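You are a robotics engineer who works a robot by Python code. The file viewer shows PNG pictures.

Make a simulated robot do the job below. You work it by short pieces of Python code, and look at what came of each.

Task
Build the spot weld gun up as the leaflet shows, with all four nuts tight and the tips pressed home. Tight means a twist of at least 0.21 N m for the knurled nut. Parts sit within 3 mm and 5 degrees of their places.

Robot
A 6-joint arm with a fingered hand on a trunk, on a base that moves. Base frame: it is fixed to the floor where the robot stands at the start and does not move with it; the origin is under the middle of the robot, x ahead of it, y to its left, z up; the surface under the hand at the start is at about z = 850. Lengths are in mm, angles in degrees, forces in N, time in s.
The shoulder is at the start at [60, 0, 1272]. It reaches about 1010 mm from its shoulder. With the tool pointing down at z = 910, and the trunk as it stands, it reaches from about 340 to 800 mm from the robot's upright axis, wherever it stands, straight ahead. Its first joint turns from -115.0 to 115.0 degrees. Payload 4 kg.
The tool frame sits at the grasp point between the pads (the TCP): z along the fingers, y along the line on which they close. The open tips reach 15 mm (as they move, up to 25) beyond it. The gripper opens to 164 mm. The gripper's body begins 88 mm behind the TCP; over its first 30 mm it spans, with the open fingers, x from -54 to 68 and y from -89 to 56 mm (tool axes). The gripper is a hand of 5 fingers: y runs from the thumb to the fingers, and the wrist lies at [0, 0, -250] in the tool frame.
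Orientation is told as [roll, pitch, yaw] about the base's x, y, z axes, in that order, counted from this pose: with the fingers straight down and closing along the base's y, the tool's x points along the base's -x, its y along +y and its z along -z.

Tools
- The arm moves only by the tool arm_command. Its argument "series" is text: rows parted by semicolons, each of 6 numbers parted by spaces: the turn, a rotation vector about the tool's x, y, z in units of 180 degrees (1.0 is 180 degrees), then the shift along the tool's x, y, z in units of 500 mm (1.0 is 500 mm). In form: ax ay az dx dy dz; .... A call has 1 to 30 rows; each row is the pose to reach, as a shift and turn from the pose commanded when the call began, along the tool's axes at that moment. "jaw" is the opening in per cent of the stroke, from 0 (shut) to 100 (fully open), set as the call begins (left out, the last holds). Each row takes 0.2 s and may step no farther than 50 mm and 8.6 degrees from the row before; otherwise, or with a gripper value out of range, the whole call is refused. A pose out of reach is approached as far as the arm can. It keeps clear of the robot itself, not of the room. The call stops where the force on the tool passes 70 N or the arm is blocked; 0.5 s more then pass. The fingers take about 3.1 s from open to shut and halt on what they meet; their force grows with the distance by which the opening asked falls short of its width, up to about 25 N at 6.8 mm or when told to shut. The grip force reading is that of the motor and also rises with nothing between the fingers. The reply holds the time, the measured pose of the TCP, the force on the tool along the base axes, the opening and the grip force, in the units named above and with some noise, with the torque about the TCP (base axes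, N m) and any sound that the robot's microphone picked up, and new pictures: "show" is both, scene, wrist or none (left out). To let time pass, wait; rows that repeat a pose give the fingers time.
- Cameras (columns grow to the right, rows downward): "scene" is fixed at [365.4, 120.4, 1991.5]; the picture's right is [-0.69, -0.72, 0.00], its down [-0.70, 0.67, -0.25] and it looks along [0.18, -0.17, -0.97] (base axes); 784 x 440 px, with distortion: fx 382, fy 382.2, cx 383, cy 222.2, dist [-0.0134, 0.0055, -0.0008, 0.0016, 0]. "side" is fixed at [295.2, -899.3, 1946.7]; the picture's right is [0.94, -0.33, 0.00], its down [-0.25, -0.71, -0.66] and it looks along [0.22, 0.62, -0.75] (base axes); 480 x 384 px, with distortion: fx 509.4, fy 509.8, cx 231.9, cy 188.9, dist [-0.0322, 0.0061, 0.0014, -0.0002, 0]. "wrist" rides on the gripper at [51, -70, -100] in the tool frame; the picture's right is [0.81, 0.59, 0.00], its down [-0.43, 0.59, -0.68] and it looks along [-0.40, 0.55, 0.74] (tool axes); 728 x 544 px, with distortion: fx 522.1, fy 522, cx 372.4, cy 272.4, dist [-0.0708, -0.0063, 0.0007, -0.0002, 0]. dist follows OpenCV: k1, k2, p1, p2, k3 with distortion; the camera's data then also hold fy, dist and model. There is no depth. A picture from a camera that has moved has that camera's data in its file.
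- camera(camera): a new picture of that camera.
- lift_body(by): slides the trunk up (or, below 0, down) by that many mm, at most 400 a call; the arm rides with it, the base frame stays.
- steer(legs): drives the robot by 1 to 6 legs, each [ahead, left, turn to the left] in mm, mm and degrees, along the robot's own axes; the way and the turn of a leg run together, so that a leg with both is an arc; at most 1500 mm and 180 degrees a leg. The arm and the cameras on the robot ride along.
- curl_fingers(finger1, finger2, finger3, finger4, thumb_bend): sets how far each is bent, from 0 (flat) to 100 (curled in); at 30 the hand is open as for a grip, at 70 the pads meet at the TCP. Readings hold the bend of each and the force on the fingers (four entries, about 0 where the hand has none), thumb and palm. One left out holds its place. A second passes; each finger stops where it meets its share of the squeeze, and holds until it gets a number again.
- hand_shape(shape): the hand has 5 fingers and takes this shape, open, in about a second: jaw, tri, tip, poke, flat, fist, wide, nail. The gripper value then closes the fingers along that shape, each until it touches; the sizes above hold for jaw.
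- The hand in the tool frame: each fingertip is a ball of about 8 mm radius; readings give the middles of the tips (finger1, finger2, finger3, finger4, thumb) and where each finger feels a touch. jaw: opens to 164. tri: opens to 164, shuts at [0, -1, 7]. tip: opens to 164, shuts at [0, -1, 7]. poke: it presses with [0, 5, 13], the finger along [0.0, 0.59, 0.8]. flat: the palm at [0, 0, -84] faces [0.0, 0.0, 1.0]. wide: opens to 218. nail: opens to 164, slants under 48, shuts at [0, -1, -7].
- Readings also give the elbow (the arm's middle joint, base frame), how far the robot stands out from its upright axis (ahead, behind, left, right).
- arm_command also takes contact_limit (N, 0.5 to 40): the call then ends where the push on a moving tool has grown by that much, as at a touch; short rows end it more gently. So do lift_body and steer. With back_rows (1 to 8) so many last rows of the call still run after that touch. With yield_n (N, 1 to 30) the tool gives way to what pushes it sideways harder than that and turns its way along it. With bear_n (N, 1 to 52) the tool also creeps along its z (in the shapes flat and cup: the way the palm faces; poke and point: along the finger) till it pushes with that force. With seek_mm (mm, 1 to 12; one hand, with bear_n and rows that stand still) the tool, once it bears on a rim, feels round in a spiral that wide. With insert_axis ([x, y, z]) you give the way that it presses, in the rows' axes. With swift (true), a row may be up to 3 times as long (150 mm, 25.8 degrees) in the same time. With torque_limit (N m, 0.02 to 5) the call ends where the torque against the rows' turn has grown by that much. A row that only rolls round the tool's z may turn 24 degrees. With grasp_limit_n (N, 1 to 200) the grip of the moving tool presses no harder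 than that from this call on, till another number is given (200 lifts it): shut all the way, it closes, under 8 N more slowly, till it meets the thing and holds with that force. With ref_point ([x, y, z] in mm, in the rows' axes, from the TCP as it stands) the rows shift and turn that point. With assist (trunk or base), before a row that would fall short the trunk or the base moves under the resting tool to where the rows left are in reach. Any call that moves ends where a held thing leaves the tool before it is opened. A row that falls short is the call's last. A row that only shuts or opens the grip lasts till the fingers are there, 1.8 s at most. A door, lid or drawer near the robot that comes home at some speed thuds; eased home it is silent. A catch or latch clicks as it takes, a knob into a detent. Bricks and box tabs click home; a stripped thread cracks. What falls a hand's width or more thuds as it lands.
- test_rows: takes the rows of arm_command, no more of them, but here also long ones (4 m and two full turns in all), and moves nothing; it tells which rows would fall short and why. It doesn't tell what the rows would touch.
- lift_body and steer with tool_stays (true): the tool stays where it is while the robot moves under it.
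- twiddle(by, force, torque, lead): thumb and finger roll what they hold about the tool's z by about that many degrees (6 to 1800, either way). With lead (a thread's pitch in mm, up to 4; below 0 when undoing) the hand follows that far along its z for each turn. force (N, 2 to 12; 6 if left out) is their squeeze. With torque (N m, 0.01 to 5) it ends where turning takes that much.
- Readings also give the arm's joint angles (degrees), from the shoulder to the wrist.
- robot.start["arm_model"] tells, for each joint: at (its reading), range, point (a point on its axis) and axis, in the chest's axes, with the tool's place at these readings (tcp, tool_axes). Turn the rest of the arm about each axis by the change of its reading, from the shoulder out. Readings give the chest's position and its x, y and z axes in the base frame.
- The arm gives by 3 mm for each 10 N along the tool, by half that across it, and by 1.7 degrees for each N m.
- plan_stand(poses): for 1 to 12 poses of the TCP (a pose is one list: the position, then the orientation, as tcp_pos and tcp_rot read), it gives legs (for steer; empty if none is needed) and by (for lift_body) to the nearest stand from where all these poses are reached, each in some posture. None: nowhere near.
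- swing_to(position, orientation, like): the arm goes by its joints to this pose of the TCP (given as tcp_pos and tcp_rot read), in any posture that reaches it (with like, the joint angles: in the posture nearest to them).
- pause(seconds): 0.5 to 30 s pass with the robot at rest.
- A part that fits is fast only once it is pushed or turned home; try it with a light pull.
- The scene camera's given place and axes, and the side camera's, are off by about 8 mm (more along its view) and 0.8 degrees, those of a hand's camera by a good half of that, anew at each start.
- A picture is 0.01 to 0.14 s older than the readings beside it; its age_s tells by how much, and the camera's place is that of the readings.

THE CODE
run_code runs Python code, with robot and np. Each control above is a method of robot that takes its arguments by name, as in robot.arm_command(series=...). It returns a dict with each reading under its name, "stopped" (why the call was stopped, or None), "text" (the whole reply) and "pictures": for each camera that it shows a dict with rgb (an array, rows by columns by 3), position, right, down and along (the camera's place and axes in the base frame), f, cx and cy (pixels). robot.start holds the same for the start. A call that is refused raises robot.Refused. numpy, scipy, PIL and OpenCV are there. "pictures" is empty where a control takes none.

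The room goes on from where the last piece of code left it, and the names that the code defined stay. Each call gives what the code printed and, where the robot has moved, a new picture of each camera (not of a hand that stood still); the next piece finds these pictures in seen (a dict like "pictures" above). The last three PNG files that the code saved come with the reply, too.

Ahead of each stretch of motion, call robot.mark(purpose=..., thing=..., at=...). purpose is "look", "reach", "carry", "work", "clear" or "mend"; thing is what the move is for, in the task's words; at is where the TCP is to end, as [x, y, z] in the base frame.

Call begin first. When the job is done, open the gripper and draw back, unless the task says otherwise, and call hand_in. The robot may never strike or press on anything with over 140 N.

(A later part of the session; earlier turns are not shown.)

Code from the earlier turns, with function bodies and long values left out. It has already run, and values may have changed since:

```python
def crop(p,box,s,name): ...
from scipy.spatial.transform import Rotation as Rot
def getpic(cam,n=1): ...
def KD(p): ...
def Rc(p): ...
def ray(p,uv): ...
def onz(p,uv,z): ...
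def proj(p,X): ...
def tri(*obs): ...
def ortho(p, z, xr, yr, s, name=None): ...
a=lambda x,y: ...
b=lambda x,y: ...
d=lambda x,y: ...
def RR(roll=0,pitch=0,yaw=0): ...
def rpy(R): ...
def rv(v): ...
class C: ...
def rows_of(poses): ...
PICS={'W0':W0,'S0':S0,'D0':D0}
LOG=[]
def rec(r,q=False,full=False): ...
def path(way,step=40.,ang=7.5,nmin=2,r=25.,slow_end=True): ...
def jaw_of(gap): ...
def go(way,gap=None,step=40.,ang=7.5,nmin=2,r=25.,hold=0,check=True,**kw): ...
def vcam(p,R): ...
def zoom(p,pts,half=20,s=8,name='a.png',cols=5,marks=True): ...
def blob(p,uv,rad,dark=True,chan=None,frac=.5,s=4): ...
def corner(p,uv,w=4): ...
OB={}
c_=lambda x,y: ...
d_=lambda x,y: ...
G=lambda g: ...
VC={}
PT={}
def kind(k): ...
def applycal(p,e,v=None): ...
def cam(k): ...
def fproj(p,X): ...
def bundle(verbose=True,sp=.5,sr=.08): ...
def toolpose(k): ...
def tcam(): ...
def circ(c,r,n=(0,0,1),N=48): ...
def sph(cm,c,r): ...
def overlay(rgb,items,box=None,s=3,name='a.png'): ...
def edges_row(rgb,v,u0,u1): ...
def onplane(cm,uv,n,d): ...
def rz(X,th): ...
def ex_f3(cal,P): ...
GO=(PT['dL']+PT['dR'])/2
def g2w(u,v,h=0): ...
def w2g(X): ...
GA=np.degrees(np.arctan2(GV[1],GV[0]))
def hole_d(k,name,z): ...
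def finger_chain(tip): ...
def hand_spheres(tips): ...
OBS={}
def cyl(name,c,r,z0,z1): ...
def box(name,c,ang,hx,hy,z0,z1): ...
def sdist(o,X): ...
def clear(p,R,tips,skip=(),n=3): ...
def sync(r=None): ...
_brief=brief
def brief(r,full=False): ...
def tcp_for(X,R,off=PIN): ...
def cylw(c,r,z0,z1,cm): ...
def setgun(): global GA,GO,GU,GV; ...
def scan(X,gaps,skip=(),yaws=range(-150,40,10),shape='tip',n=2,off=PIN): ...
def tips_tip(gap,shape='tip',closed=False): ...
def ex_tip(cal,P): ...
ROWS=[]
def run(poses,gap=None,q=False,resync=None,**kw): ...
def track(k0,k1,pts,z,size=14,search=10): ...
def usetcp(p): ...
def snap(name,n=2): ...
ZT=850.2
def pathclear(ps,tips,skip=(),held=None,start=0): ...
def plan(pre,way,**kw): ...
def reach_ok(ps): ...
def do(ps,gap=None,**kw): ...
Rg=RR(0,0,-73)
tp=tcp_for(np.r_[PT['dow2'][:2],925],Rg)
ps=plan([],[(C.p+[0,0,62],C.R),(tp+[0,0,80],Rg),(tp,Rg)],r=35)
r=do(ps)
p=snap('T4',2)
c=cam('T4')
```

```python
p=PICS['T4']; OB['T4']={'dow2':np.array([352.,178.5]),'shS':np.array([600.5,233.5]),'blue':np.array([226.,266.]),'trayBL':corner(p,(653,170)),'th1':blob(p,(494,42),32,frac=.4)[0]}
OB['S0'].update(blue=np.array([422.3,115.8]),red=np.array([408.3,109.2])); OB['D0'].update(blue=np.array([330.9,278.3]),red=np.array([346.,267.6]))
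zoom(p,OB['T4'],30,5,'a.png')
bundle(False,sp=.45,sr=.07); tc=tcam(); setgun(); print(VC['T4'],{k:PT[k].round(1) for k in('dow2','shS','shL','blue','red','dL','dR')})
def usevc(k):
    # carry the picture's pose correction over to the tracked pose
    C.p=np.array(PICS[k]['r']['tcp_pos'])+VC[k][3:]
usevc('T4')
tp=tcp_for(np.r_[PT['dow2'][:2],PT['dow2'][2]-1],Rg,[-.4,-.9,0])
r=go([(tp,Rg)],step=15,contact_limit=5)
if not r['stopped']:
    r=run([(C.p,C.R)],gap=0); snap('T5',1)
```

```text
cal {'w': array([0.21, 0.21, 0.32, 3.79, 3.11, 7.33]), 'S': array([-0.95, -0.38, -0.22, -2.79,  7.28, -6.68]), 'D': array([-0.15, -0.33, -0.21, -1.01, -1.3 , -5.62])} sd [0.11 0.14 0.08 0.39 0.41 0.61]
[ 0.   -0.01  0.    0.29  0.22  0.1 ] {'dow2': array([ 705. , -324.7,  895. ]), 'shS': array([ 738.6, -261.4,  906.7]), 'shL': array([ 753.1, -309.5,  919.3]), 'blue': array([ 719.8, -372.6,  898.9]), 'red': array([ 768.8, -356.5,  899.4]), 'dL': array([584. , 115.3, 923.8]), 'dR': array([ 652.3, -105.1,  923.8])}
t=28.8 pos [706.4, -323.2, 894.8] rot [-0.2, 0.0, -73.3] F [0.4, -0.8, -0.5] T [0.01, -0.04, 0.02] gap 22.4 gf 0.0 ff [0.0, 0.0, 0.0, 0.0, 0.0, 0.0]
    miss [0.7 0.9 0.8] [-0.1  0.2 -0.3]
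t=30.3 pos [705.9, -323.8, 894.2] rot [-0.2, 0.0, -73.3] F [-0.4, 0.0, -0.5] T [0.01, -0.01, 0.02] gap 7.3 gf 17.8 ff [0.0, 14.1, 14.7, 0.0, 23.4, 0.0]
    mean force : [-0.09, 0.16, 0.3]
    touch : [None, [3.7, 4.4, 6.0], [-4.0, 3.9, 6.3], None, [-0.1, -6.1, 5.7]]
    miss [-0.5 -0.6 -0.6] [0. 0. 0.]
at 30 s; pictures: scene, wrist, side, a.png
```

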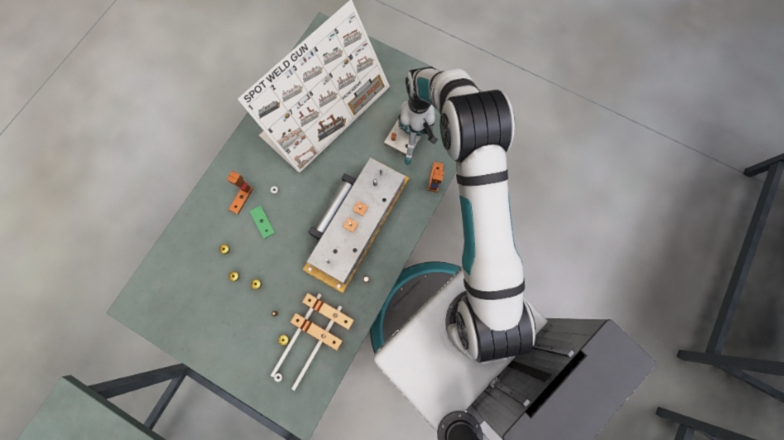

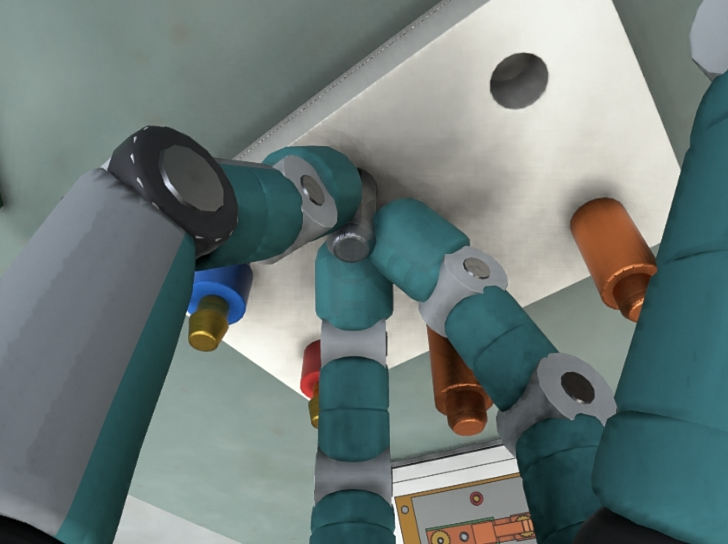

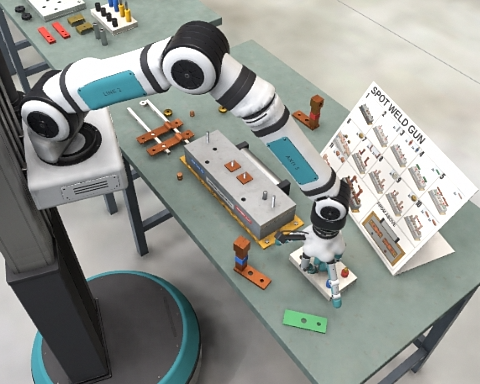

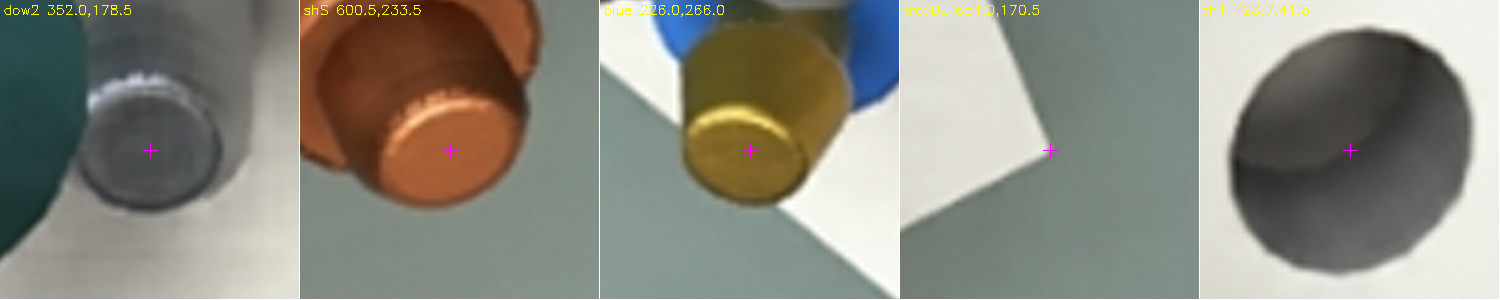

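```python
OBS.pop('dow2')
ax=np.array([-.2,-.6,0]); Rp=RR(0,0,-80)
def rod(z0,z1,r_,c=(0,0)): return np.array([[c[0],c[1],z,r_] for z in np.linspace(z0,z1-r_,6)])
p0=C.p.copy(); tp=tcp_for(PT['dL']+[0,0,66],Rp,ax)
ps=plan([(p0+[0,0,z],C.R) for z in(5,14,27)],[(p0+[-10,25,140],C.R),(tp+[0,0,42],Rp),(tp,Rp)],r=50,step=45)
print(pathclear(ps,tips_tip(10,closed=True),held=rod(0,45,6),start=3))
robot.mark(purpose='carry',thing='second steel dowel',at=[584,115,948])
r=do(ps); p=snap('P6',2); c=cam('P6')
overlay(p['rgb'],[(c,circ(PT['dL'],6.3),(255,255,0))],(280,70,440,280),5,'a.png');
```

```text
[(14.0, 'tray', 'held', 3), (19.1, 'shL', 'f3.2', 3), (21.1, 'gun', 'held', 16), (21.2, 'studR', 'held', 9)]
t=35.0 pos [585.0, 116.1, 990.1] rot [0.0, 0.2, -79.9] F [-1.1, 0.0, -0.8] T [0.02, 0.01, 0.0] gap 7.8 gf 16.9 ff [0.0, 9.7, 11.3, 0.0, 17.5, 0.2]
    touch : [None, [4.3, 5.1, 6.3], [-3.6, 5.4, 5.8], None, [0.7, -6.1, 5.8]]
    miss [0.4 0.5 0.3] [0.2 0.  0.1]
at 35 s; pictures: scene, wrist, side, a.png
```

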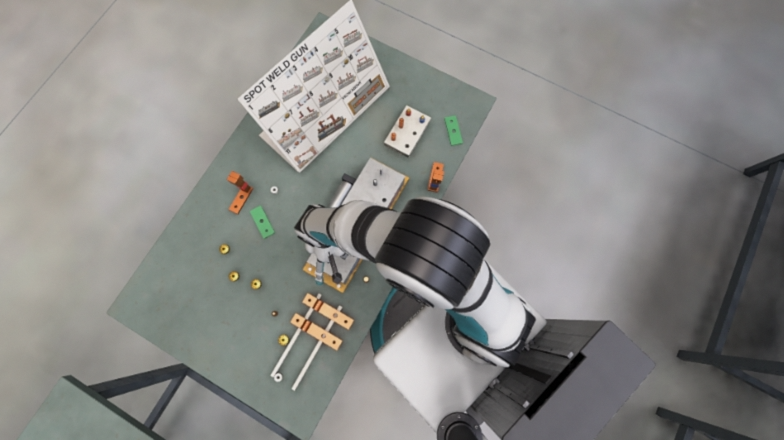

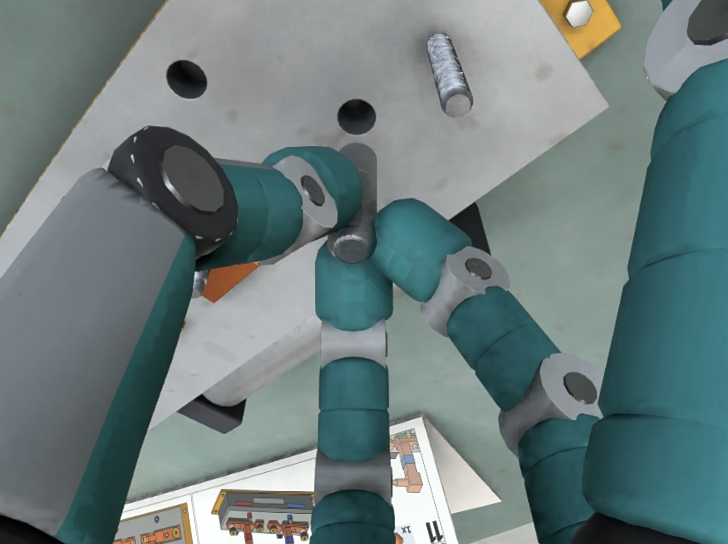

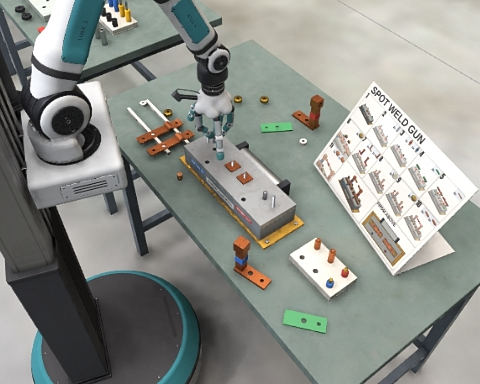

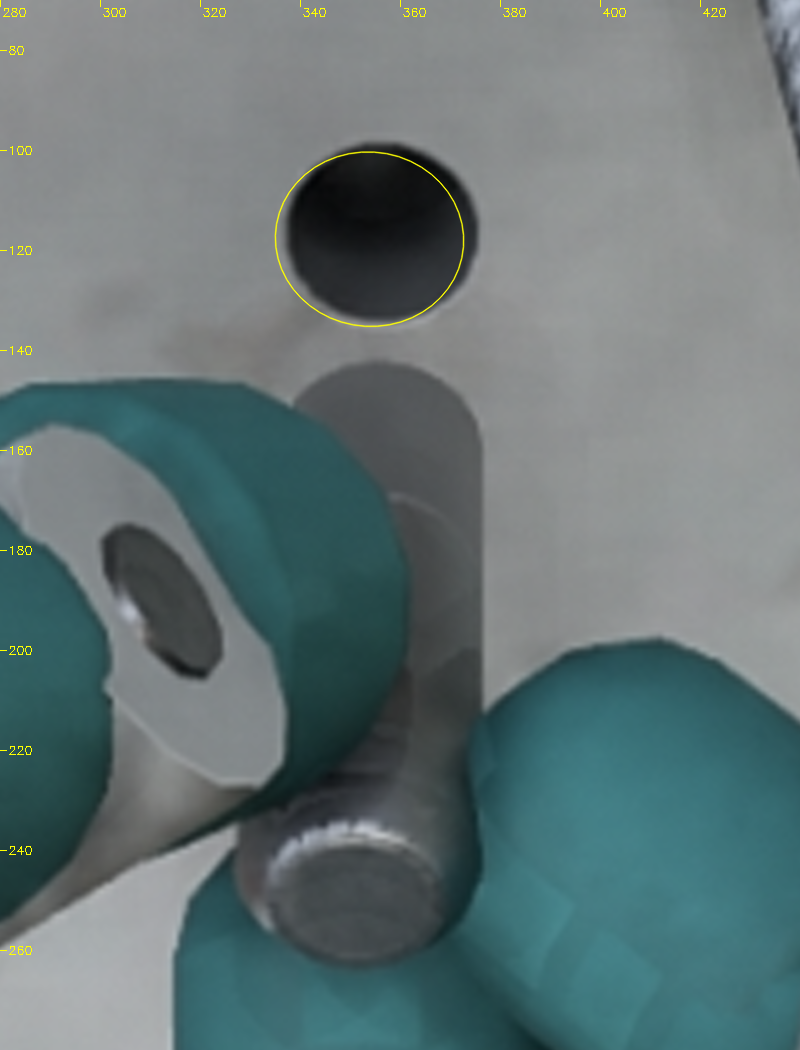

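```python
p=PICS['P6']; OB['P6']={'dL':blob(p,(356,116),27,frac=.6)[0],'wL':blob(p,(186,79),29,frac=.6)[0],'cBL':corner(p,(608,106)),'sL':np.array([458.3,106.])}
zoom(p,OB['P6'],30,5,'a.png')
bundle(False,sp=.45,sr=.07); tc=tcam(); setgun(); print(VC['P6'],{k:PT[k].round(1) for k in('dL','dR','wL','wR')},GA); usevc('P6')
ax=np.array([-.1,-.1,0])
def press(force=18,n=8,**kw): return run([(C.p,C.R)]*n,bear_n=force,**kw)
def pull(want=4.,axis=None,k=.42):
    """back off along the axis of insertion until the tool pulls with about want N"""
    axis=C.R[:,2] if axis is None else np.array(axis,float)
    F=-np.array(C.last['ft_force'])@axis
    tp=C.p-axis*(F+want)*k
    return run([((C.p+tp)/2,C.R),(tp,C.R),(tp,C.R)],resync=False)
xy=tcp_for(PT['dL'],Rp,ax)[:2]
r=go([(np.r_[xy,974],Rp)],step=10,nmin=2)
r=go([(np.r_[xy,944],Rp)],step=5,contact_limit=5); snap('P7',1)
```

```text
cal {'w': array([0.2 , 0.21, 0.32, 3.81, 3.11, 7.57]), 'S': array([-0.94, -0.38, -0.2 , -3.2 ,  7.66, -7.46]), 'D': array([-0.14, -0.3 , -0.22, -1.48, -0.99, -5.9 ])} sd [0.1  0.12 0.07 0.37 0.4  0.57]
[-0.01  0.    0.01  0.08 -0.21  0.09] {'dL': array([584.2, 115.9, 923.2]), 'dR': array([ 652.6, -105. ,  923.2]), 'wL': array([548.1,  73.1, 923.2]), 'wR': array([598.8, -89.8, 923.2])} 17.203083892725193
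t=36.1 pos [583.0, 114.2, 972.7] rot [0.2, 0.0, -79.8] F [0.2, -0.3, -0.4] T [0.01, 0.01, 0.01] gap 7.8 gf 17.5 ff [0.0, 9.6, 11.3, 0.0, 17.5, 0.1]
    touch : [None, [4.4, 4.8, 5.7], [-4.3, 4.5, 5.4], None, [-1.0, -6.1, 6.4]]
    miss [-1.3 -1.8 -1.3] [ 0.  -0.2  0.2]
t=37.8 pos [584.0, 114.5, 956.2] rot [0.2, 0.0, -79.8] F [0.7, 0.5, -3.6] T [0.03, -0.03, -0.01] gap 7.9 gf 23.7 ff [0.0, 12.0, 14.2, 0.0, 21.7, 0.0]
   STOPPED: stopped in row 6: the force on the tool changed by as much as was asked; the commanded pose now lies on the row's line, as far along as the tool got
    touch : [None, [4.2, 4.7, 5.4], [-3.4, 5.3, 5.7], None, [-0.5, -6.2, 6.9]]
    stopped in row 6 : the force on the tool changed by as much as was asked; the commanded pose now lies on the row's line, as far along as the tool got
    miss [-0.3 -1.5 12.2] [ 0.  -0.2  0.2]
at 38 s; pictures: scene, wrist, side, a.png
```

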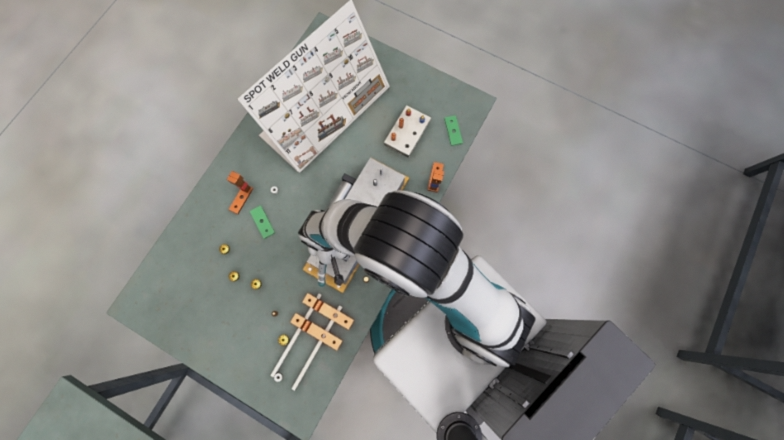

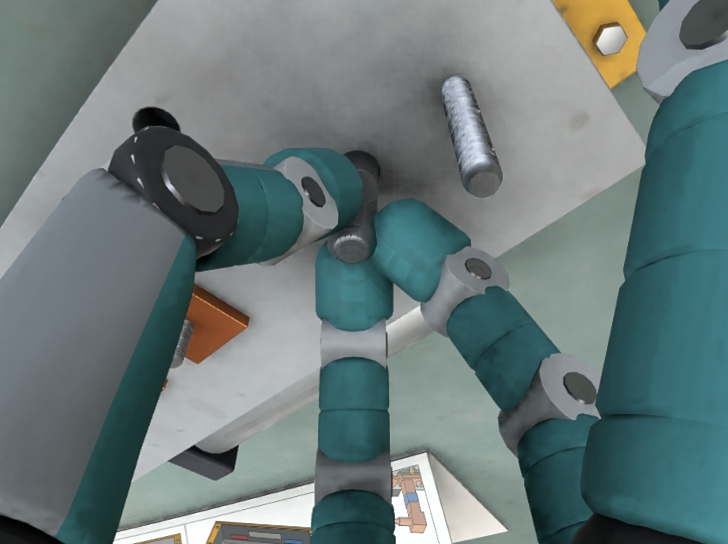

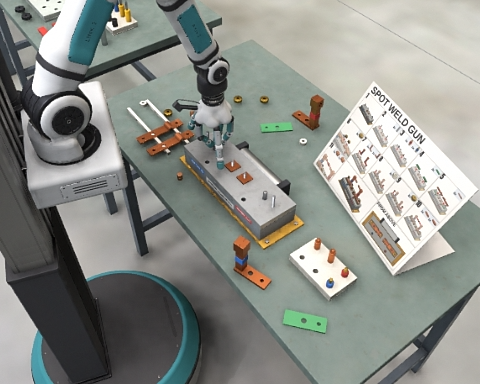

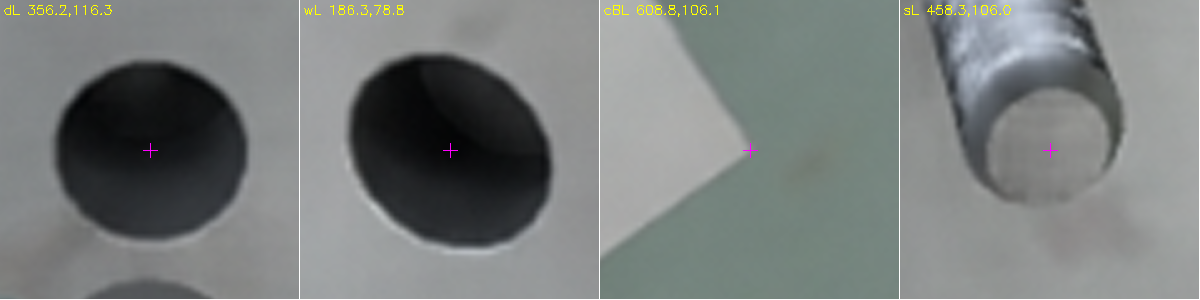

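```python
robot.mark(purpose='work',thing='press the second steel dowel home',at=[584,115,946])
r=press(18,9)
if 'snap' in r['text']:
    r=pull(); snap('P8',1)
```

```text
t=39.7 pos [584.1, 114.7, 946.3] rot [0.3, -0.2, -79.9] F [-1.7, -0.3, 16.3] T [-0.03, 0.03, -0.03] gap 8.0 gf 25.0 ff [0.0, 15.1, 17.3, 0.1, 27.8, 0.1]
    mean force : [-0.48, 0.08, 10.53]
    touch : [None, [3.2, 4.5, 5.7], [-4.5, 4.9, 6.7], None, [-1.4, -5.6, 5.5]]
    heard : snap
    miss [  0.1   0.2 -11. ] [-0.2 -0.1 -0.1]
t=40.8 pos [583.9, 114.4, 948.0] rot [0.2, -0.2, -79.8] F [0.5, 1.7, -3.0] T [0.02, 0.03, 0.0] gap 8.0 gf 25.1 ff [0.1, 11.7, 14.0, 0.1, 20.8, 0.0]
    touch : [None, [3.6, 5.8, 6.3], [-3.5, 4.9, 5.6], None, [0.4, -6.5, 6.6]]
    miss [-0.4 -0.4 -1.9] [-0.   0.1  0.1]
at 41 s; pictures: scene, wrist, side
```

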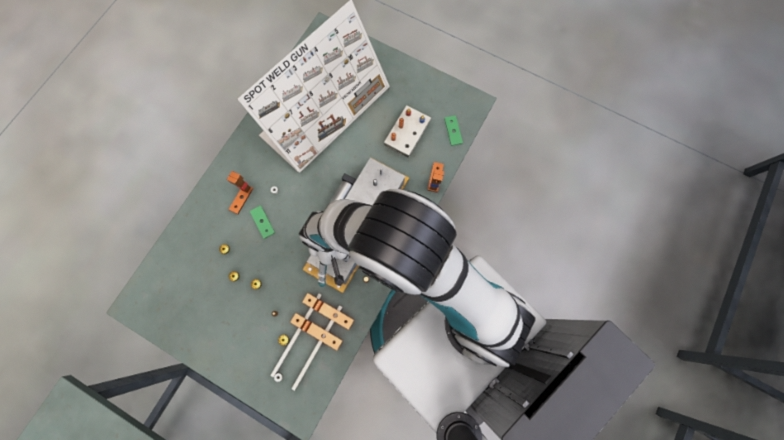

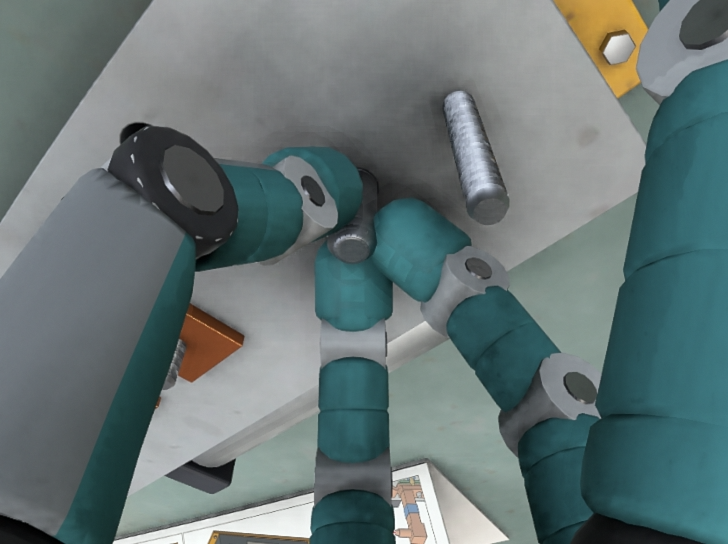

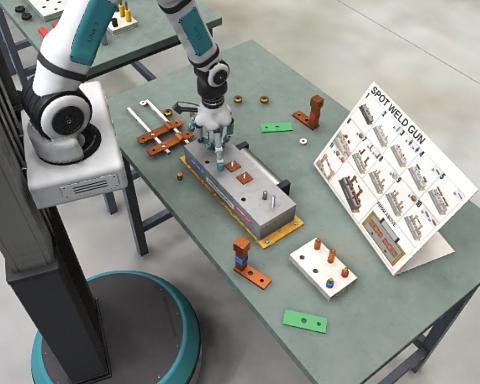

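```python
OB['P7']={'sL':np.array([484.,183.5]),'cBL':np.array([647.5,160.5]),'b3':np.array([611.5,39.3])}; OB['P8']={'sL':np.array([488.7,209.8]),'b3':np.array([620.3,47.5])}; OB['P6']['b3']=np.array([579.5,12.8])
for k in('P6','P7','P8'): zoom(PICS[k],{n:OB[k][n] for n in OB[k] if n in('sL','cBL','b3')},25,7,k+'.png')
```

```text
at 41 s; pictures: P6.png, P7.png, P8.png
```

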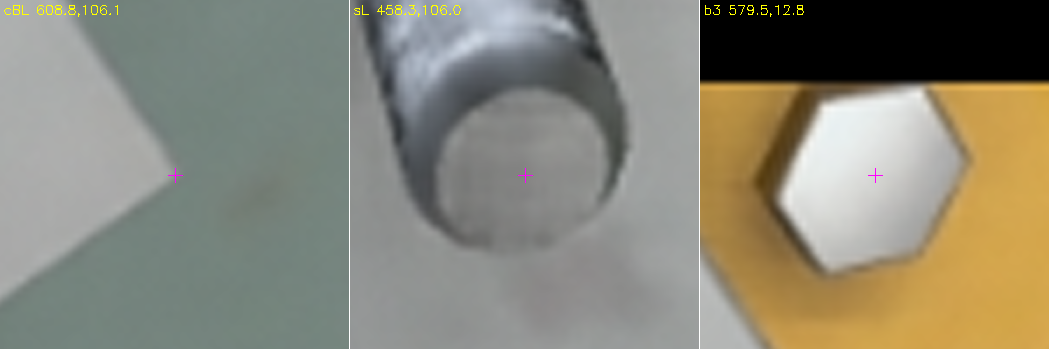

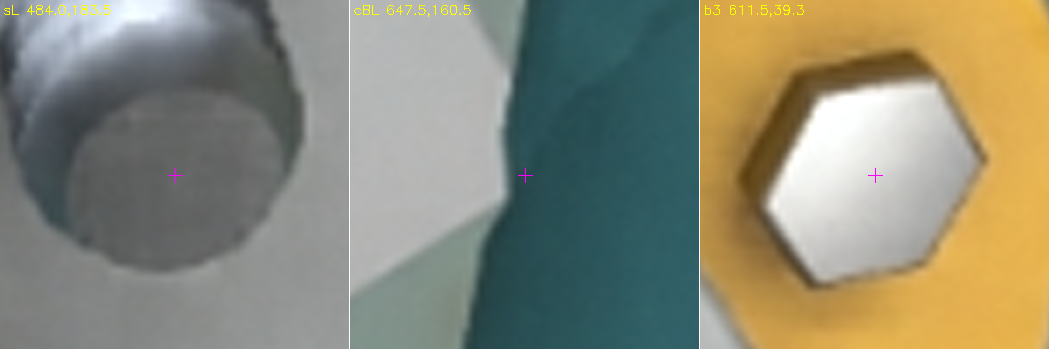

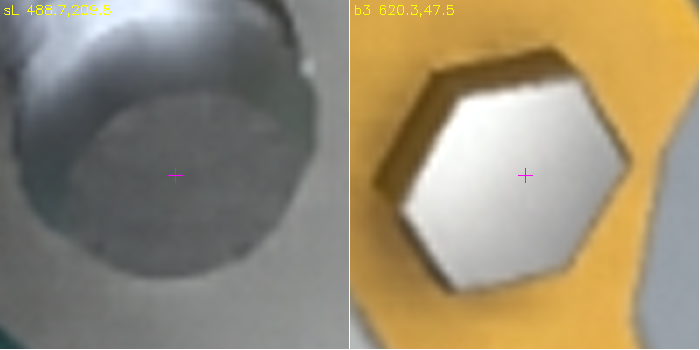

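```python
OB['P7']={'sL':np.array([484.2,184.3]),'b3':np.array([611.5,40.3])}; OB['P8']={'sL':np.array([490.,211.]),'b3':np.array([619.,48.8])}; OB['P6'].update(b3=np.array([579.3,13.2]),sL=np.array([457.8,105.3]))
bundle(False,sp=.5,sr=.07); tc=tcam(); setgun()
for k in VC: print(k,VC[k].round(2))
print({k:w2g(PT[k]).round(1) for k in('sL','b3','wL','wR','sR','dL','cBL')},GO,GA)
for x in ROWS[-9:]: print(x['r']['joint angles'],(np.array(x['r']['tcp_pos'])-x['target'][0]).round(1),x['r']['chest position'])
```

```text
cal {'w': array([0.23, 0.23, 0.29, 3.76, 3.16, 7.37]), 'S': array([-0.94, -0.38, -0.25, -2.69,  7.48, -6.67]), 'D': array([-0.16, -0.35, -0.24, -0.58, -1.48, -5.8 ])} sd [0.1  0.12 0.07 0.38 0.4  0.59]
W0 [-0.01  0.    0.03 -0.21  0.14 -0.17]
W1b [-0.    0.04 -0.   -0.27 -0.13 -0.07]
L1 [ 0.01 -0.01 -0.05  0.11 -0.26 -0.07]
T1 [ 0.02 -0.   -0.03 -0.25 -0.2   0.03]
T2 [-0.01  0.    0.03  0.15  0.07  0.15]
P1 [-0.01  0.    0.01 -0.18 -0.23 -0.29]
P2 [ 0.01  0.   -0.    0.03  0.4   0.26]
P3 [-0.    0.    0.   -0.02 -0.05 -0.05]
T4 [ 0.   -0.01  0.    0.34  0.26  0.11]
P6 [ 0.02  0.01  0.03 -0.1  -1.03  0.12]
P7 [-0.04  0.   -0.01  0.28  0.16 -0.1 ]
P8 [ 0.01 -0.01 -0.01  0.15  0.65  0.07]
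{'sL': array([150.3,   0.1,  44.1]), 'b3': array([193.9,  51.1, -63.9]), 'wL': array([ 85.3, -47. ,  -0. ]), 'wR': array([-85.2, -46.9,  -0. ]), 'sR': array([-149.3,    0.9,   42.5]), 'dL': array([115.4,  -0. ,   0. ]), 'cBL': array([180.1,  54.6,   0.5])} [618.02   5.09 923.75] 17.264645025734392
[13.2, 34.4, 0.0, 118.0, -0.4, 27.4, -58.1] [-0.1 -0.3 -4. ] [151.8, 0.9, 1272.6]
[33.4, 51.4, 0.0, 88.8, 0.7, 39.7, -51.1] [-2.2  0.3  0. ] [151.9, -0.5, 1271.3]
[33.1, 55.2, 0.0, 87.0, -0.1, 37.9, -49.7] [0.7 0.9 0.8] [152.0, -0.6, 1271.3]
[33.1, 55.3, 0.0, 87.0, -0.1, 37.9, -49.7] [-0.5 -0.6 -0.6] [151.9, -0.5, 1271.3]
[-16.7, 22.5, 0.0, 130.5, 0.8, 27.0, 5.8] [0.4 0.5 0.3] [152.5, 1.0, 1272.8]
[-17.0, 25.0, 0.0, 130.5, -0.3, 24.2, 7.1] [-1.3 -1.8 -1.3] [152.5, 1.1, 1272.8]
[-17.0, 27.6, 0.0, 130.0, -0.3, 22.0, 7.0] [-0.3 -1.5 12.2] [152.8, 1.2, 1272.7]
[-17.1, 29.4, 0.0, 129.5, -0.4, 20.6, 7.2] [  0.1   0.2 -11. ] [151.2, 1.5, 1271.1]
[-17.0, 29.0, 0.0, 129.8, -0.3, 20.9, 7.1] [-0.4 -0.4 -1.9] [152.8, 0.3, 1271.8]
at 41 s; pictures: none, as the robot has not moved
```

```python
cyl('dowL',PT['dL'],6,GO[2],GO[2]+26); cyl('dowR',PT['dR'],6,GO[2],GO[2]+26)
for s,nm in((1,'L'),(-1,'R')): cyl('stud'+nm,g2w(s*150,0),4,GO[2],GO[2]+44); cyl('cstud'+nm,g2w(s*28,0),4,GO[2],GO[2]+26); box('pad'+nm,g2w(s*28,0),GA,16,16,GO[2],GO[2]+5)
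c=cam('T5'); b0=PT['blue']
overlay(PICS['T5']['rgb'],[(c,circ([b0[0],b0[1],z],r_),col) for z,r_,col in((870,9,(255,255,0)),(884,9,(0,255,255)),(892,5,(255,0,255)),(899,3.7,(255,0,0)))],(160,230,290,370),7,'a.png')
print(PT['trayFL'],PT['trayBL'] if 'trayBL' in PT else '', b0)
scan(np.r_[PT['blue'][:2],887.5],(16,28),skip=('blue','tray'),yaws=range(-150,50,10),n=1)
for h in('wL','wR'): print(h); scan(PT[h]+[0,0,17.5],(16,28),skip=('gun',),yaws=range(-150,50,10),n=1)
```

```text
[ 664.1  -258.12  869.58]  [ 719.91 -372.56  898.86]
-150 [(-0.3, 'shL', 'f1.1'), (16.5, 'red', 'f2.1')]
-140 [(-11.1, 'shL', 'f1.1'), (9.5, 'red', 'f2.1')]
-130 [(-10.9, 'shL', 'f1.1'), (2.6, 'red', 'f2.1')]
-120 [(-10.3, 'shS', 'f1.2'), (0.4, 'shL', 'f1.1')]
-110 [(-7.3, 'red', 'f2.1'), (-1.9, 'red', 'f2.1')]
-100 [(-7.0, 'red', 'f2.1'), (-1.7, 'red', 'f2.1')]
-90 [(-2.6, 'red', 'f2.1'), (1.2, 'red', 'f2.1')]
-80 [(3.7, 'red', 'f2.1'), (5.8, 'red', 'f2.1')]
-70 [(4.0, 'shL', 'f2.0'), (8.6, 'shL', 'f2.0')]
-60 [(2.8, 'red', 'f3.1'), (5.2, 'red', 'f3.1')]
-50 [(-3.4, 'red', 'f3.1'), (0.7, 'red', 'f3.1')]
-40 [(-7.2, 'red', 'f3.1'), (-1.9, 'red', 'f3.1')]
-30 [(-7.0, 'red', 'f3.1'), (-1.8, 'red', 'f3.1')]
-20 [(-2.8, 'red', 'f3.1'), (1.1, 'red', 'f3.1')]
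-10 [(3.5, 'red', 'f3.1'), (5.8, 'red', 'f3.1')]
0 [(4.3, 'shL', 'f3.0'), (8.7, 'shL', 'f3.0')]
10 [(3.2, 'shL', 'f3.0'), (7.9, 'shL', 'f3.0')]
20 [(6.5, 'shL', 'f3.0'), (10.6, 'shL', 'f3.0')]
30 [(9.8, 'red', 'f4.1'), (13.0, 'shL', 'f3.0')]
40 [(9.1, 'red', 'f4.1'), (21.1, 'shL', 'f3.0')]
wL
-150 [(10.0, 'dowL', 'f1.1'), (16.5, 'padL', 'f2.2')]
-140 [(4.4, 'studL', 'f1.1'), (17.7, 'studL', 'f1.1')]
-130 [(-9.2, 'studL', 'f1.1'), (10.6, 'studL', 'f1.1')]
-120 [(-6.2, 'studL', 'f1.1'), (11.7, 'studL', 'f1.1')]
-110 [(7.3, 'studL', 'f1.1'), (16.4, 'dowL', 'f2.1')]
-100 [(10.0, 'dowL', 'f2.1'), (13.0, 'dowL', 'f2.1')]
-90 [(4.6, 'dowL', 'f2.1'), (8.9, 'dowL', 'f2.1')]
-80 [(1.4, 'dowL', 'f2.1'), (6.6, 'dowL', 'f2.1')]
-70 [(1.5, 'dowL', 'f2.1'), (6.7, 'dowL', 'f2.1')]
-60 [(4.9, 'dowL', 'f2.1'), (9.0, 'dowL', 'f2.1')]
-50 [(10.4, 'dowL', 'f2.1'), (13.1, 'dowL', 'f2.1')]
-40 [(3.8, 'cstudR', 'f4.2'), (5.5, 'padR', 'f4.2')]
-30 [(-4.6, 'cstudR', 'f4.2'), (1.5, 'padL', 'f4.2')]
-20 [(-3.3, 'cstudL', 'f4.2'), (4.8, 'dowL', 'f3.1')]
-10 [(-2.6, 'padL', 'f4.2'), (1.5, 'dowL', 'f3.1')]
0 [(1.5, 'dowL', 'f3.1'), (3.9, 'padL', 'f4.2')]
10 [(4.7, 'dowL', 'f3.1'), (9.0, 'dowL', 'f3.1')]
20 [(8.2, 'cylinder', 'f4.2'), (10.2, 'dowL', 'f3.1')]
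30 [(5.9, 'cylinder', 'f4.2'), (16.6, 'cylinder', 'f4.2')]
40 [(5.9, 'cylinder', 'f4.2'), (16.6, 'cylinder', 'f4.2')]
wR
-150 [(2.5, 'dowR', 'f2.1'), (7.4, 'dowR', 'f2.1')]
-140 [(-0.2, 'padR', 'f1.2'), (1.0, 'dowR', 'f2.1')]
-130 [(-4.7, 'cstudR', 'f1.2'), (3.0, 'dowR', 'f2.1')]
-120 [(-0.9, 'padR', 'f1.2'), (3.5, 'cstudL', 'f1.2')]
-110 [(-4.5, 'cstudL', 'f1.2'), (4.4, 'padR', 'f1.2')]
-100 [(10.1, 'padL', 'f1.2'), (13.1, 'dowR', 'f3.1')]
-90 [(7.1, 'dowR', 'f3.1'), (10.6, 'dowR', 'f3.1')]
-80 [(2.6, 'dowR', 'f3.1'), (7.4, 'dowR', 'f3.1')]
-70 [(1.0, 'dowR', 'f3.1'), (6.3, 'dowR', 'f3.1')]
-60 [(2.8, 'dowR', 'f3.1'), (7.6, 'dowR', 'f3.1')]
-50 [(7.5, 'dowR', 'f3.1'), (11.0, 'dowR', 'f3.1')]
-40 [(13.1, 'studR', 'f4.1'), (13.6, 'dowR', 'f3.1')]
-30 [(-0.2, 'studR', 'f4.1'), (14.8, 'studR', 'f4.1')]
-20 [(-13.5, 'studR', 'f4.1'), (10.0, 'studR', 'f4.1')]
-10 [(-1.5, 'studR', 'f4.1'), (13.8, 'studR', 'f4.1')]
0 [(9.9, 'dowR', 'f4.1'), (17.6, 'padR', 'f3.2')]
10 [(11.4, 'dowR', 'f4.1'), (15.5, 'padR', 'f3.2')]
20 [(9.2, 'cylinder', 'f4.2'), (15.4, 'padR', 'f3.2')]
30 [(6.1, 'cylinder', 'f4.2'), (16.6, 'cylinder', 'f4.2')]
40 [(6.1, 'cylinder', 'f4.2'), (16.6, 'cylinder', 'f4.2')]
at 41 s; pictures: a.png
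```

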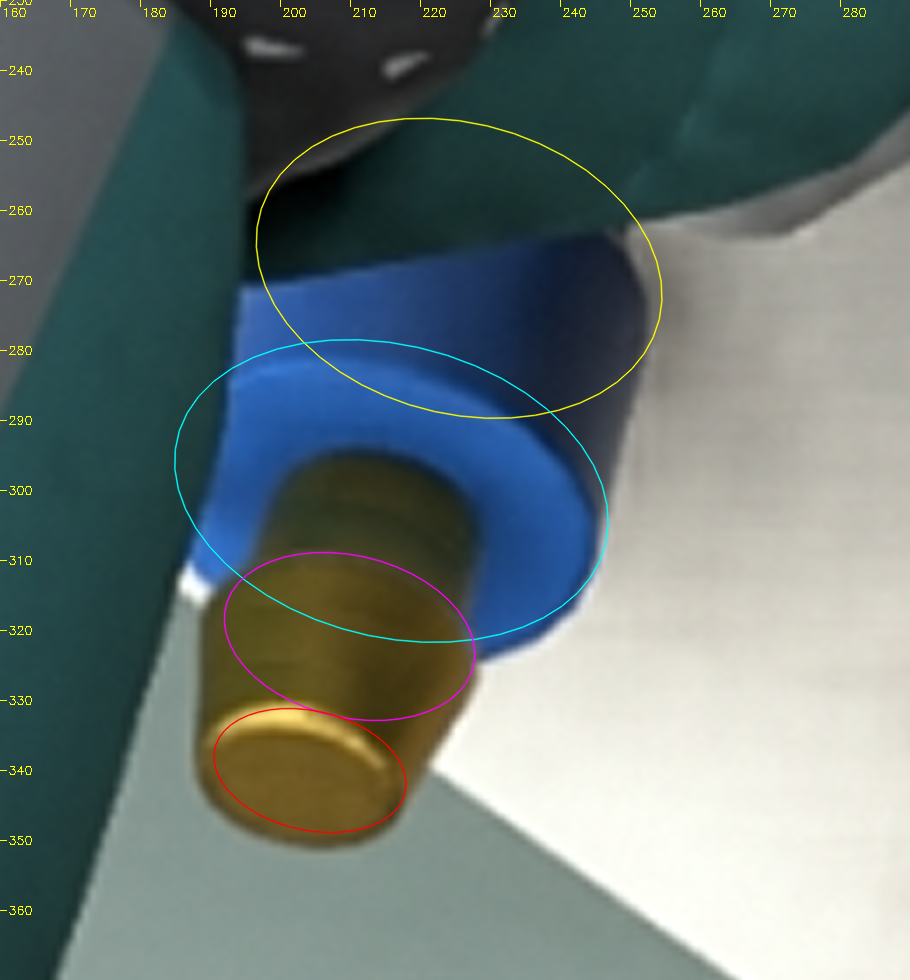

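```python
robot.mark(purpose='clear',thing='second steel dowel',at=[584,115,1000])
r=run([(C.p,C.R)],gap=27); sync()
Rg=RR(0,0,-71); tp=tcp_for(np.r_[PT['blue'][:2],918],Rg,[-.2,-.6,0])
ps=plan([],[(C.p+[0,0,62],C.R),(tp+[0,0,85],Rg),(tp,Rg)],r=40,step=45)
print(pathclear(ps,tips_tip(27),skip=('dowL',)))
robot.mark(purpose='reach',thing='blue water fitting',at=[720,-372,888])
r=do(ps); p=snap('T6',2); c=cam('T6'); b0=PT['blue']
overlay(p['rgb'],[(c,circ([b0[0],b0[1],z],r_),col) for z,r_,col in((870,9,(255,255,0)),(885,9,(0,255,255)),(899.5,3.7,(255,0,0)))],(280,90,440,260),6,'a.png');
```

```text
t=42.5 pos [585.2, 115.9, 948.0] rot [0.2, -0.2, -79.8] F [0.3, -0.7, -0.1] T [0.03, -0.02, 0.0] gap 26.7 gf 0.1 ff [0.1, 0.0, 0.1, 0.0, 0.0, 0.0]
    mean force : [0.47, 0.5, -0.85]
    miss [ 0.9  1.1 -1.9] [-0.   0.1  0.1]
[(6.4, 'blue', 'f2.2', 15), (16.4, 'gun', 'f5.2', 0), (17.9, 'shL', 'f2.1', 15), (19.0, 'studL', 'f2.2', 0)]
t=46.2 pos [716.3, -376.6, 917.8] rot [-0.2, 0.0, -71.2] F [0.2, 0.0, 1.1] T [-0.02, -0.02, 0.01] gap 26.7 gf 0.0 ff [0.0, 0.0, 0.0, 0.1, 0.0, 0.0]
    miss [-4.1 -4.4 -0.2] [-0.1  0.2 -0.2]
at 46 s; pictures: scene, wrist, side, a.png
```

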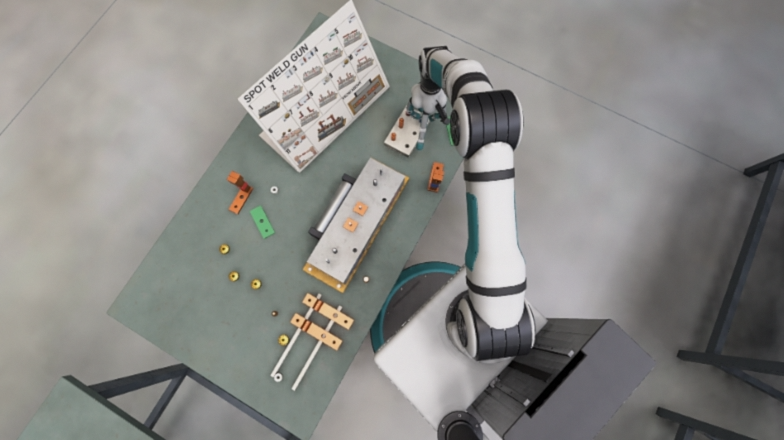

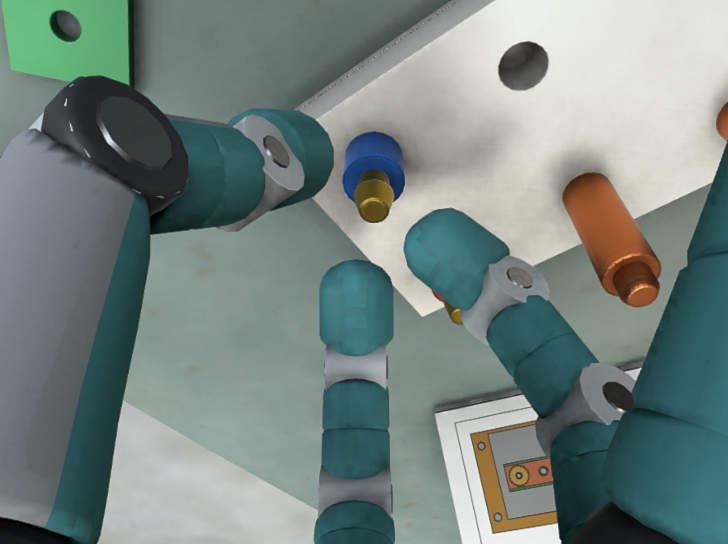

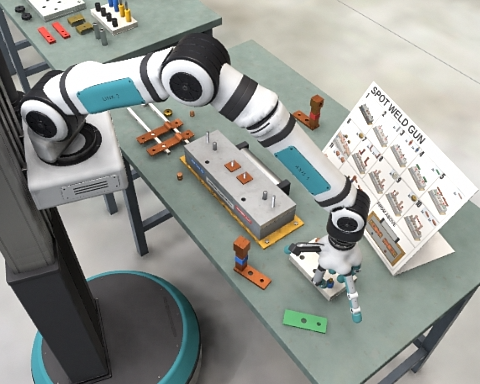

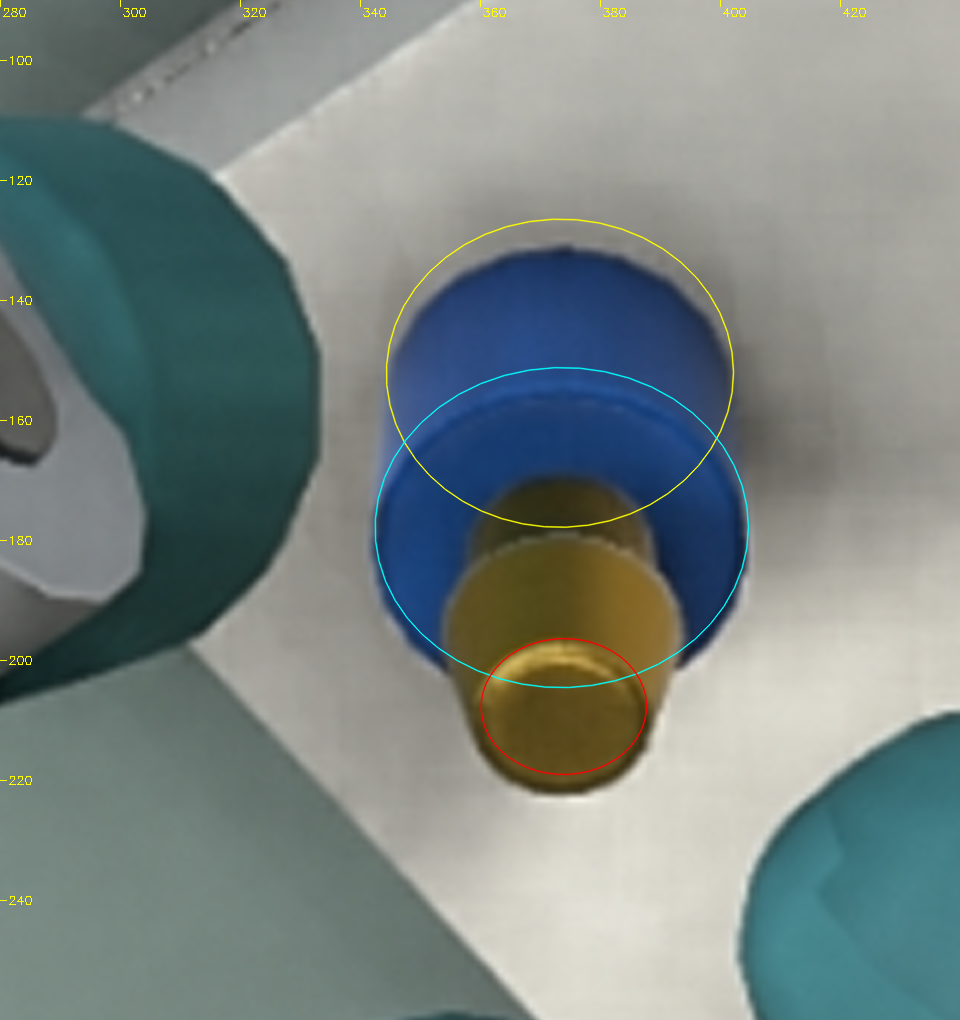

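```python
def lastrow(x):
    a_=np.array([float(t) for t in x['ser'].split(';')[-1].split()]); return Rot.from_rotvec(a_[:3]*np.pi).as_matrix(),a_[3:]*500
Rk=np.eye(3); ch=[]
for x in ROWS:
    dR,dp=lastrow(x); Rprev=Rk
    if x['r']['stopped']:
        f_=np.linalg.norm(np.array(x['r']['tcp_pos'])-x['start'][0])/np.linalg.norm(dp); dR=Rot.from_rotvec(Rot.from_matrix(dR).as_rotvec()*f_).as_matrix(); dp=dp*f_
    Rk=Rk@dR; ch.append((Rprev,dp,Rk))
Rs_=Rot.from_matrix([RR(*x['r']['tcp_rot'])@c_[2].T for x,c_ in zip(ROWS,ch)]).mean().as_matrix()
pk=np.array(ROWS[0]['start'][0],float)
for x,c_ in zip(ROWS,ch):
    pk=pk+Rs_@c_[0]@c_[1]
    if 'bear_n' in x['kw']: pk[2]=x['r']['tcp_pos'][2]-.3*x['r']['ft_force'][2]
    print((np.array(x['r']['tcp_pos'])-pk).round(1),np.degrees(Rot.from_matrix(RR(*x['r']['tcp_rot'])@(Rs_@c_[2]).T).as_rotvec()).round(2),np.linalg.norm(c_[1]).round(0),x['r']['ft_force'],x['r']['joint angles'])
print(rpy(Rs_@Rk),pk)
```

```text
[ 0.6 -0.2 -2.8] [-0.12  0.06  0.03] 25.0 [-0.1, 1.0, 0.1] [13.2, 32.3, 0.0, 118.6, -0.4, 29.0, -58.2]
[0.5 0.5 0. ] [-0.12  0.06  0.03] 13.0 [0.9, 1.2, -3.6] [13.2, 33.7, 0.0, 118.4, -0.3, 27.8, -58.2]
[ 1.6 -0.   4.7] [-0.33 -0.29 -0.07] 0.0 [-1.5, -0.1, 15.8] [13.2, 34.8, 0.0, 117.9, -0.4, 26.8, -58.0]
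[ 1.6  1.1 -1.9] [-0.19  0.13 -0.07] 7.0 [-2.0, 1.0, 3.0] [13.2, 34.6, 0.0, 117.9, -0.4, 27.3, -58.1]
[ 1.4  0.5 -3.5] [-0.19  0.13 -0.07] 3.0 [-0.5, 2.2, -3.3] [13.2, 34.5, 0.0, 118.0, -0.3, 27.3, -58.1]
[ 1.5 -0.3 -4. ] [-0.19  0.13 -0.07] 0.0 [0.1, -0.7, 0.2] [13.2, 34.4, 0.0, 118.0, -0.4, 27.4, -58.1]
[-1.1 -0.2 -3.4] [ 0.09 -0.1   0.13] 227.0 [-0.4, -0.9, 0.3] [33.4, 51.4, 0.0, 88.8, 0.7, 39.7, -51.1]
[-0.1  1.  -2.5] [ 0.03  0.09 -0.17] 31.0 [0.4, -0.8, -0.5] [33.1, 55.2, 0.0, 87.0, -0.1, 37.9, -49.7]
[-0.6  0.4 -3.1] [ 0.03  0.09 -0.17] 0.0 [-0.4, 0.0, -0.5] [33.1, 55.3, 0.0, 87.0, -0.1, 37.9, -49.7]
[ 1.8  1.8 -1.8] [ 0.23  0.13 -0.07] 465.0 [-1.1, 0.0, -0.8] [-16.7, 22.5, 0.0, 130.5, 0.8, 27.0, 5.8]
[ 0.5 -0.2 -3. ] [ 0.26 -0.07  0.13] 16.0 [0.2, -0.3, -0.4] [-17.0, 25.0, 0.0, 130.5, -0.3, 24.2, 7.1]
[ 1.5  0.2 -1.7] [ 0.26 -0.07  0.13] 18.0 [0.7, 0.5, -3.6] [-17.0, 27.6, 0.0, 130.0, -0.3, 22.0, 7.0]
[1.6 0.4 4.9] [ 0.08 -0.2   0.03] 0.0 [-1.7, -0.3, 16.3] [-17.1, 29.4, 0.0, 129.5, -0.4, 20.6, 7.2]
[ 1.4  0.  -1.9] [ 0.07 -0.1   0.13] 9.0 [0.5, 1.7, -3.0] [-17.0, 29.0, 0.0, 129.8, -0.3, 20.9, 7.1]
[ 2.7  1.5 -1.9] [ 0.07 -0.1   0.13] 0.0 [0.3, -0.7, -0.1] [-17.0, 28.9, 0.0, 129.8, -0.3, 21.0, 7.1]
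[-0.2 -2.5 -2.5] [ 0.    0.09 -0.07] 507.0 [0.2, 0.0, 1.1] [36.6, 57.2, 0.0, 78.5, -0.2, 44.3, -55.1]
[ -0.12  -0.03 -71.13] [ 716.54 -374.06  920.27]
at 46 s; pictures: none, as the robot has not moved
```

```python
C.R=Rs_@Rk
def sync(r=None,rot=False):
    r=r or C.last; R=RR(*r['tcp_rot']); F=R.T@np.array(r['ft_force'],float); F=np.where(np.abs(F)>1.5,F,0)
    C.p=np.array(r['tcp_pos'],float)-R@(F*[.15,.15,.3])
    if rot: C.R=R
def run(poses,gap=None,q=False,resync=None,**kw):
    if gap is not None: kw['jaw']=jaw_of(gap)
    far=np.linalg.norm(np.array(poses[-1][0])-C.p)>25 or np.degrees(Rot.from_matrix(C.R.T@poses[-1][1]).magnitude())>10
    ser=rows_of(poses); prev=C.last; cp=(C.p.copy(),C.R.copy())
    r=robot.arm_command(series=ser,**kw); rec(r,q)
    ROWS.append(dict(ser=ser,kw=kw,start=cp,target=poses[-1],poses=poses,r=LOG[-1],prev={k:v for k,v in prev.items() if k!='pictures'}))
    if not q: print('    miss',(np.array(r['tcp_pos'])-poses[-1][0]).round(1),np.degrees(Rot.from_matrix(RR(*r['tcp_rot'])@poses[-1][1].T).as_rotvec()).round(1))
    if r['stopped']:
        # nearest pose on the commanded line
        allp=[cp]+list(poses); best=None; Rm=RR(*r['tcp_rot'])
        for (pa,Ra),(pb,Rb) in zip(allp[:-1],allp[1:]):
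            for t in np.linspace(0,1,21):
                pp=pa+(np.array(pb)-pa)*t; Rr=Ra@Rot.from_rotvec(Rot.from_matrix(Ra.T@Rb).as_rotvec()*t).as_matrix()
                d=np.linalg.norm(pp-r['tcp_pos'])+3*np.degrees(Rot.from_matrix(Rr.T@Rm).magnitude())*(np.degrees(Rot.from_matrix(cp[1].T@poses[-1][1]).magnitude())>2)
                if best is None or d<best[0]: best=(d,pp,Rr)
        C.p,C.R=best[1],best[2]
        if 'seek_mm' in kw or 'yield_n' in kw or 'bear_n' in kw: sync(r,rot='yield_n' in kw)
    else:
        C.p,C.R=np.array(poses[-1][0],float),poses[-1][1]
        if 'yield_n' in kw: sync(r,True)
        elif 'seek_mm' in kw: sync(r)
        elif 'bear_n' in kw:
            ax_=C.R@np.array(kw.get('insert_axis',[0,0,1.])); ax_=cp[1]@np.array(kw['insert_axis'],float) if 'insert_axis' in kw else C.R[:,2]; ax_=ax_/np.linalg.norm(ax_)
            keep=C.p.copy(); sync(r); C.p=keep+ax_*((C.p-keep)@ax_)
        elif resync or (far and resync is None and np.linalg.norm(r['ft_force'])<3): sync(r)
    return r
_b2=_brief
def brief(r,full=False):
    _b2({k:v for k,v in r.items() if not k.startswith('joints allow') and not k.startswith('stopped in')},full)
p=PICS['T6']; OB['T6']={'blue':np.array([373.8,210.]),'shL':np.array([642.,293.5]),'gR1':blob(p,(66,25),22,chan=G,frac=.4)[0],'trayBR':corner(p,(422,317)),'lBR':corner(p,(436,412))}
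OB['S0']['trayBR']=np.array([406.2,104.3]); OB['D0']['trayBR']=np.array([357,277.])
zoom(p,OB['T6'],25,6,'a.png')
bundle(False,sp=.5,sr=.07); tc=tcam(); setgun(); print(VC['T6'],{k:PT[k].round(1) for k in('blue','red','shL','gR1')}); usevc('T6')
bc=onz(cam('T6'),(373.5,180.5),885); print(bc)
tp=tcp_for(np.r_[bc[:2],888],Rg,[-.2,-.6,0])
ps=plan([],[(tp+[0,0,20],Rg),(tp,Rg)],step=10,r=6); print(pathclear(ps,tips_tip(27),skip=('blue',)))
r=do(ps,contact_limit=5)
if not r['stopped']:
    r=run([(C.p,C.R)],gap=0); snap('T7',1)
```

```text
cal {'w': array([0.12, 0.27, 0.28, 3.62, 2.84, 7.19]), 'S': array([-0.73, -0.34, -0.36, -3.69, 11.27, -4.49]), 'D': array([-0.12, -0.43, -0.33,  1.11, -0.56, -8.88])} sd [0.1  0.11 0.07 0.36 0.39 0.53]
[ 0.03  0.02 -0.08 -0.45 -0.07 -0.55] {'blue': array([ 720.7, -373.1,  898. ]), 'red': array([ 770. , -356.5,  898.7]), 'shL': array([ 754.1, -309. ,  917.8]), 'gR1': array([ 657.3, -448.5,  855.9])}
[ 719.56 -372.71  885.  ]
[(3.0, 'tray', 'f2.2', 4), (5.1, 'shL', 'f2.0', 4), (11.7, 'red', 'f2.1', 2)]
t=48.4 pos [720.1, -369.6, 888.1] rot [0.0, 0.0, -71.0] F [-0.3, -0.9, 0.5] T [0.0, 0.0, 0.01] gap 26.7 gf 0.0 ff [0.0, 0.1, 0.4, 0.0, 0.1, 0.1]
    touch : [None, None, [-13.3, 14.9, 16.6], None, None]
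    miss [0.  2.7 0.1] [0. 0. 0.]
t=49.5 pos [720.2, -369.5, 888.1] rot [0.0, 0.0, -71.0] F [0.5, 0.5, 0.8] T [-0.02, -0.02, 0.03] gap 13.1 gf 21.1 ff [0.1, 2.5, 4.6, 0.0, 6.2, 0.0]
    mean force : [-0.04, -0.06, 1.39]
    touch : [None, [4.4, 5.9, 5.6], [-5.8, 6.2, 7.7], None, [-0.7, -10.4, 6.7]]
    miss [0.1 0.1 0. ] [0. 0. 0.]
at 50 s; pictures: scene, wrist, side, a.png
```

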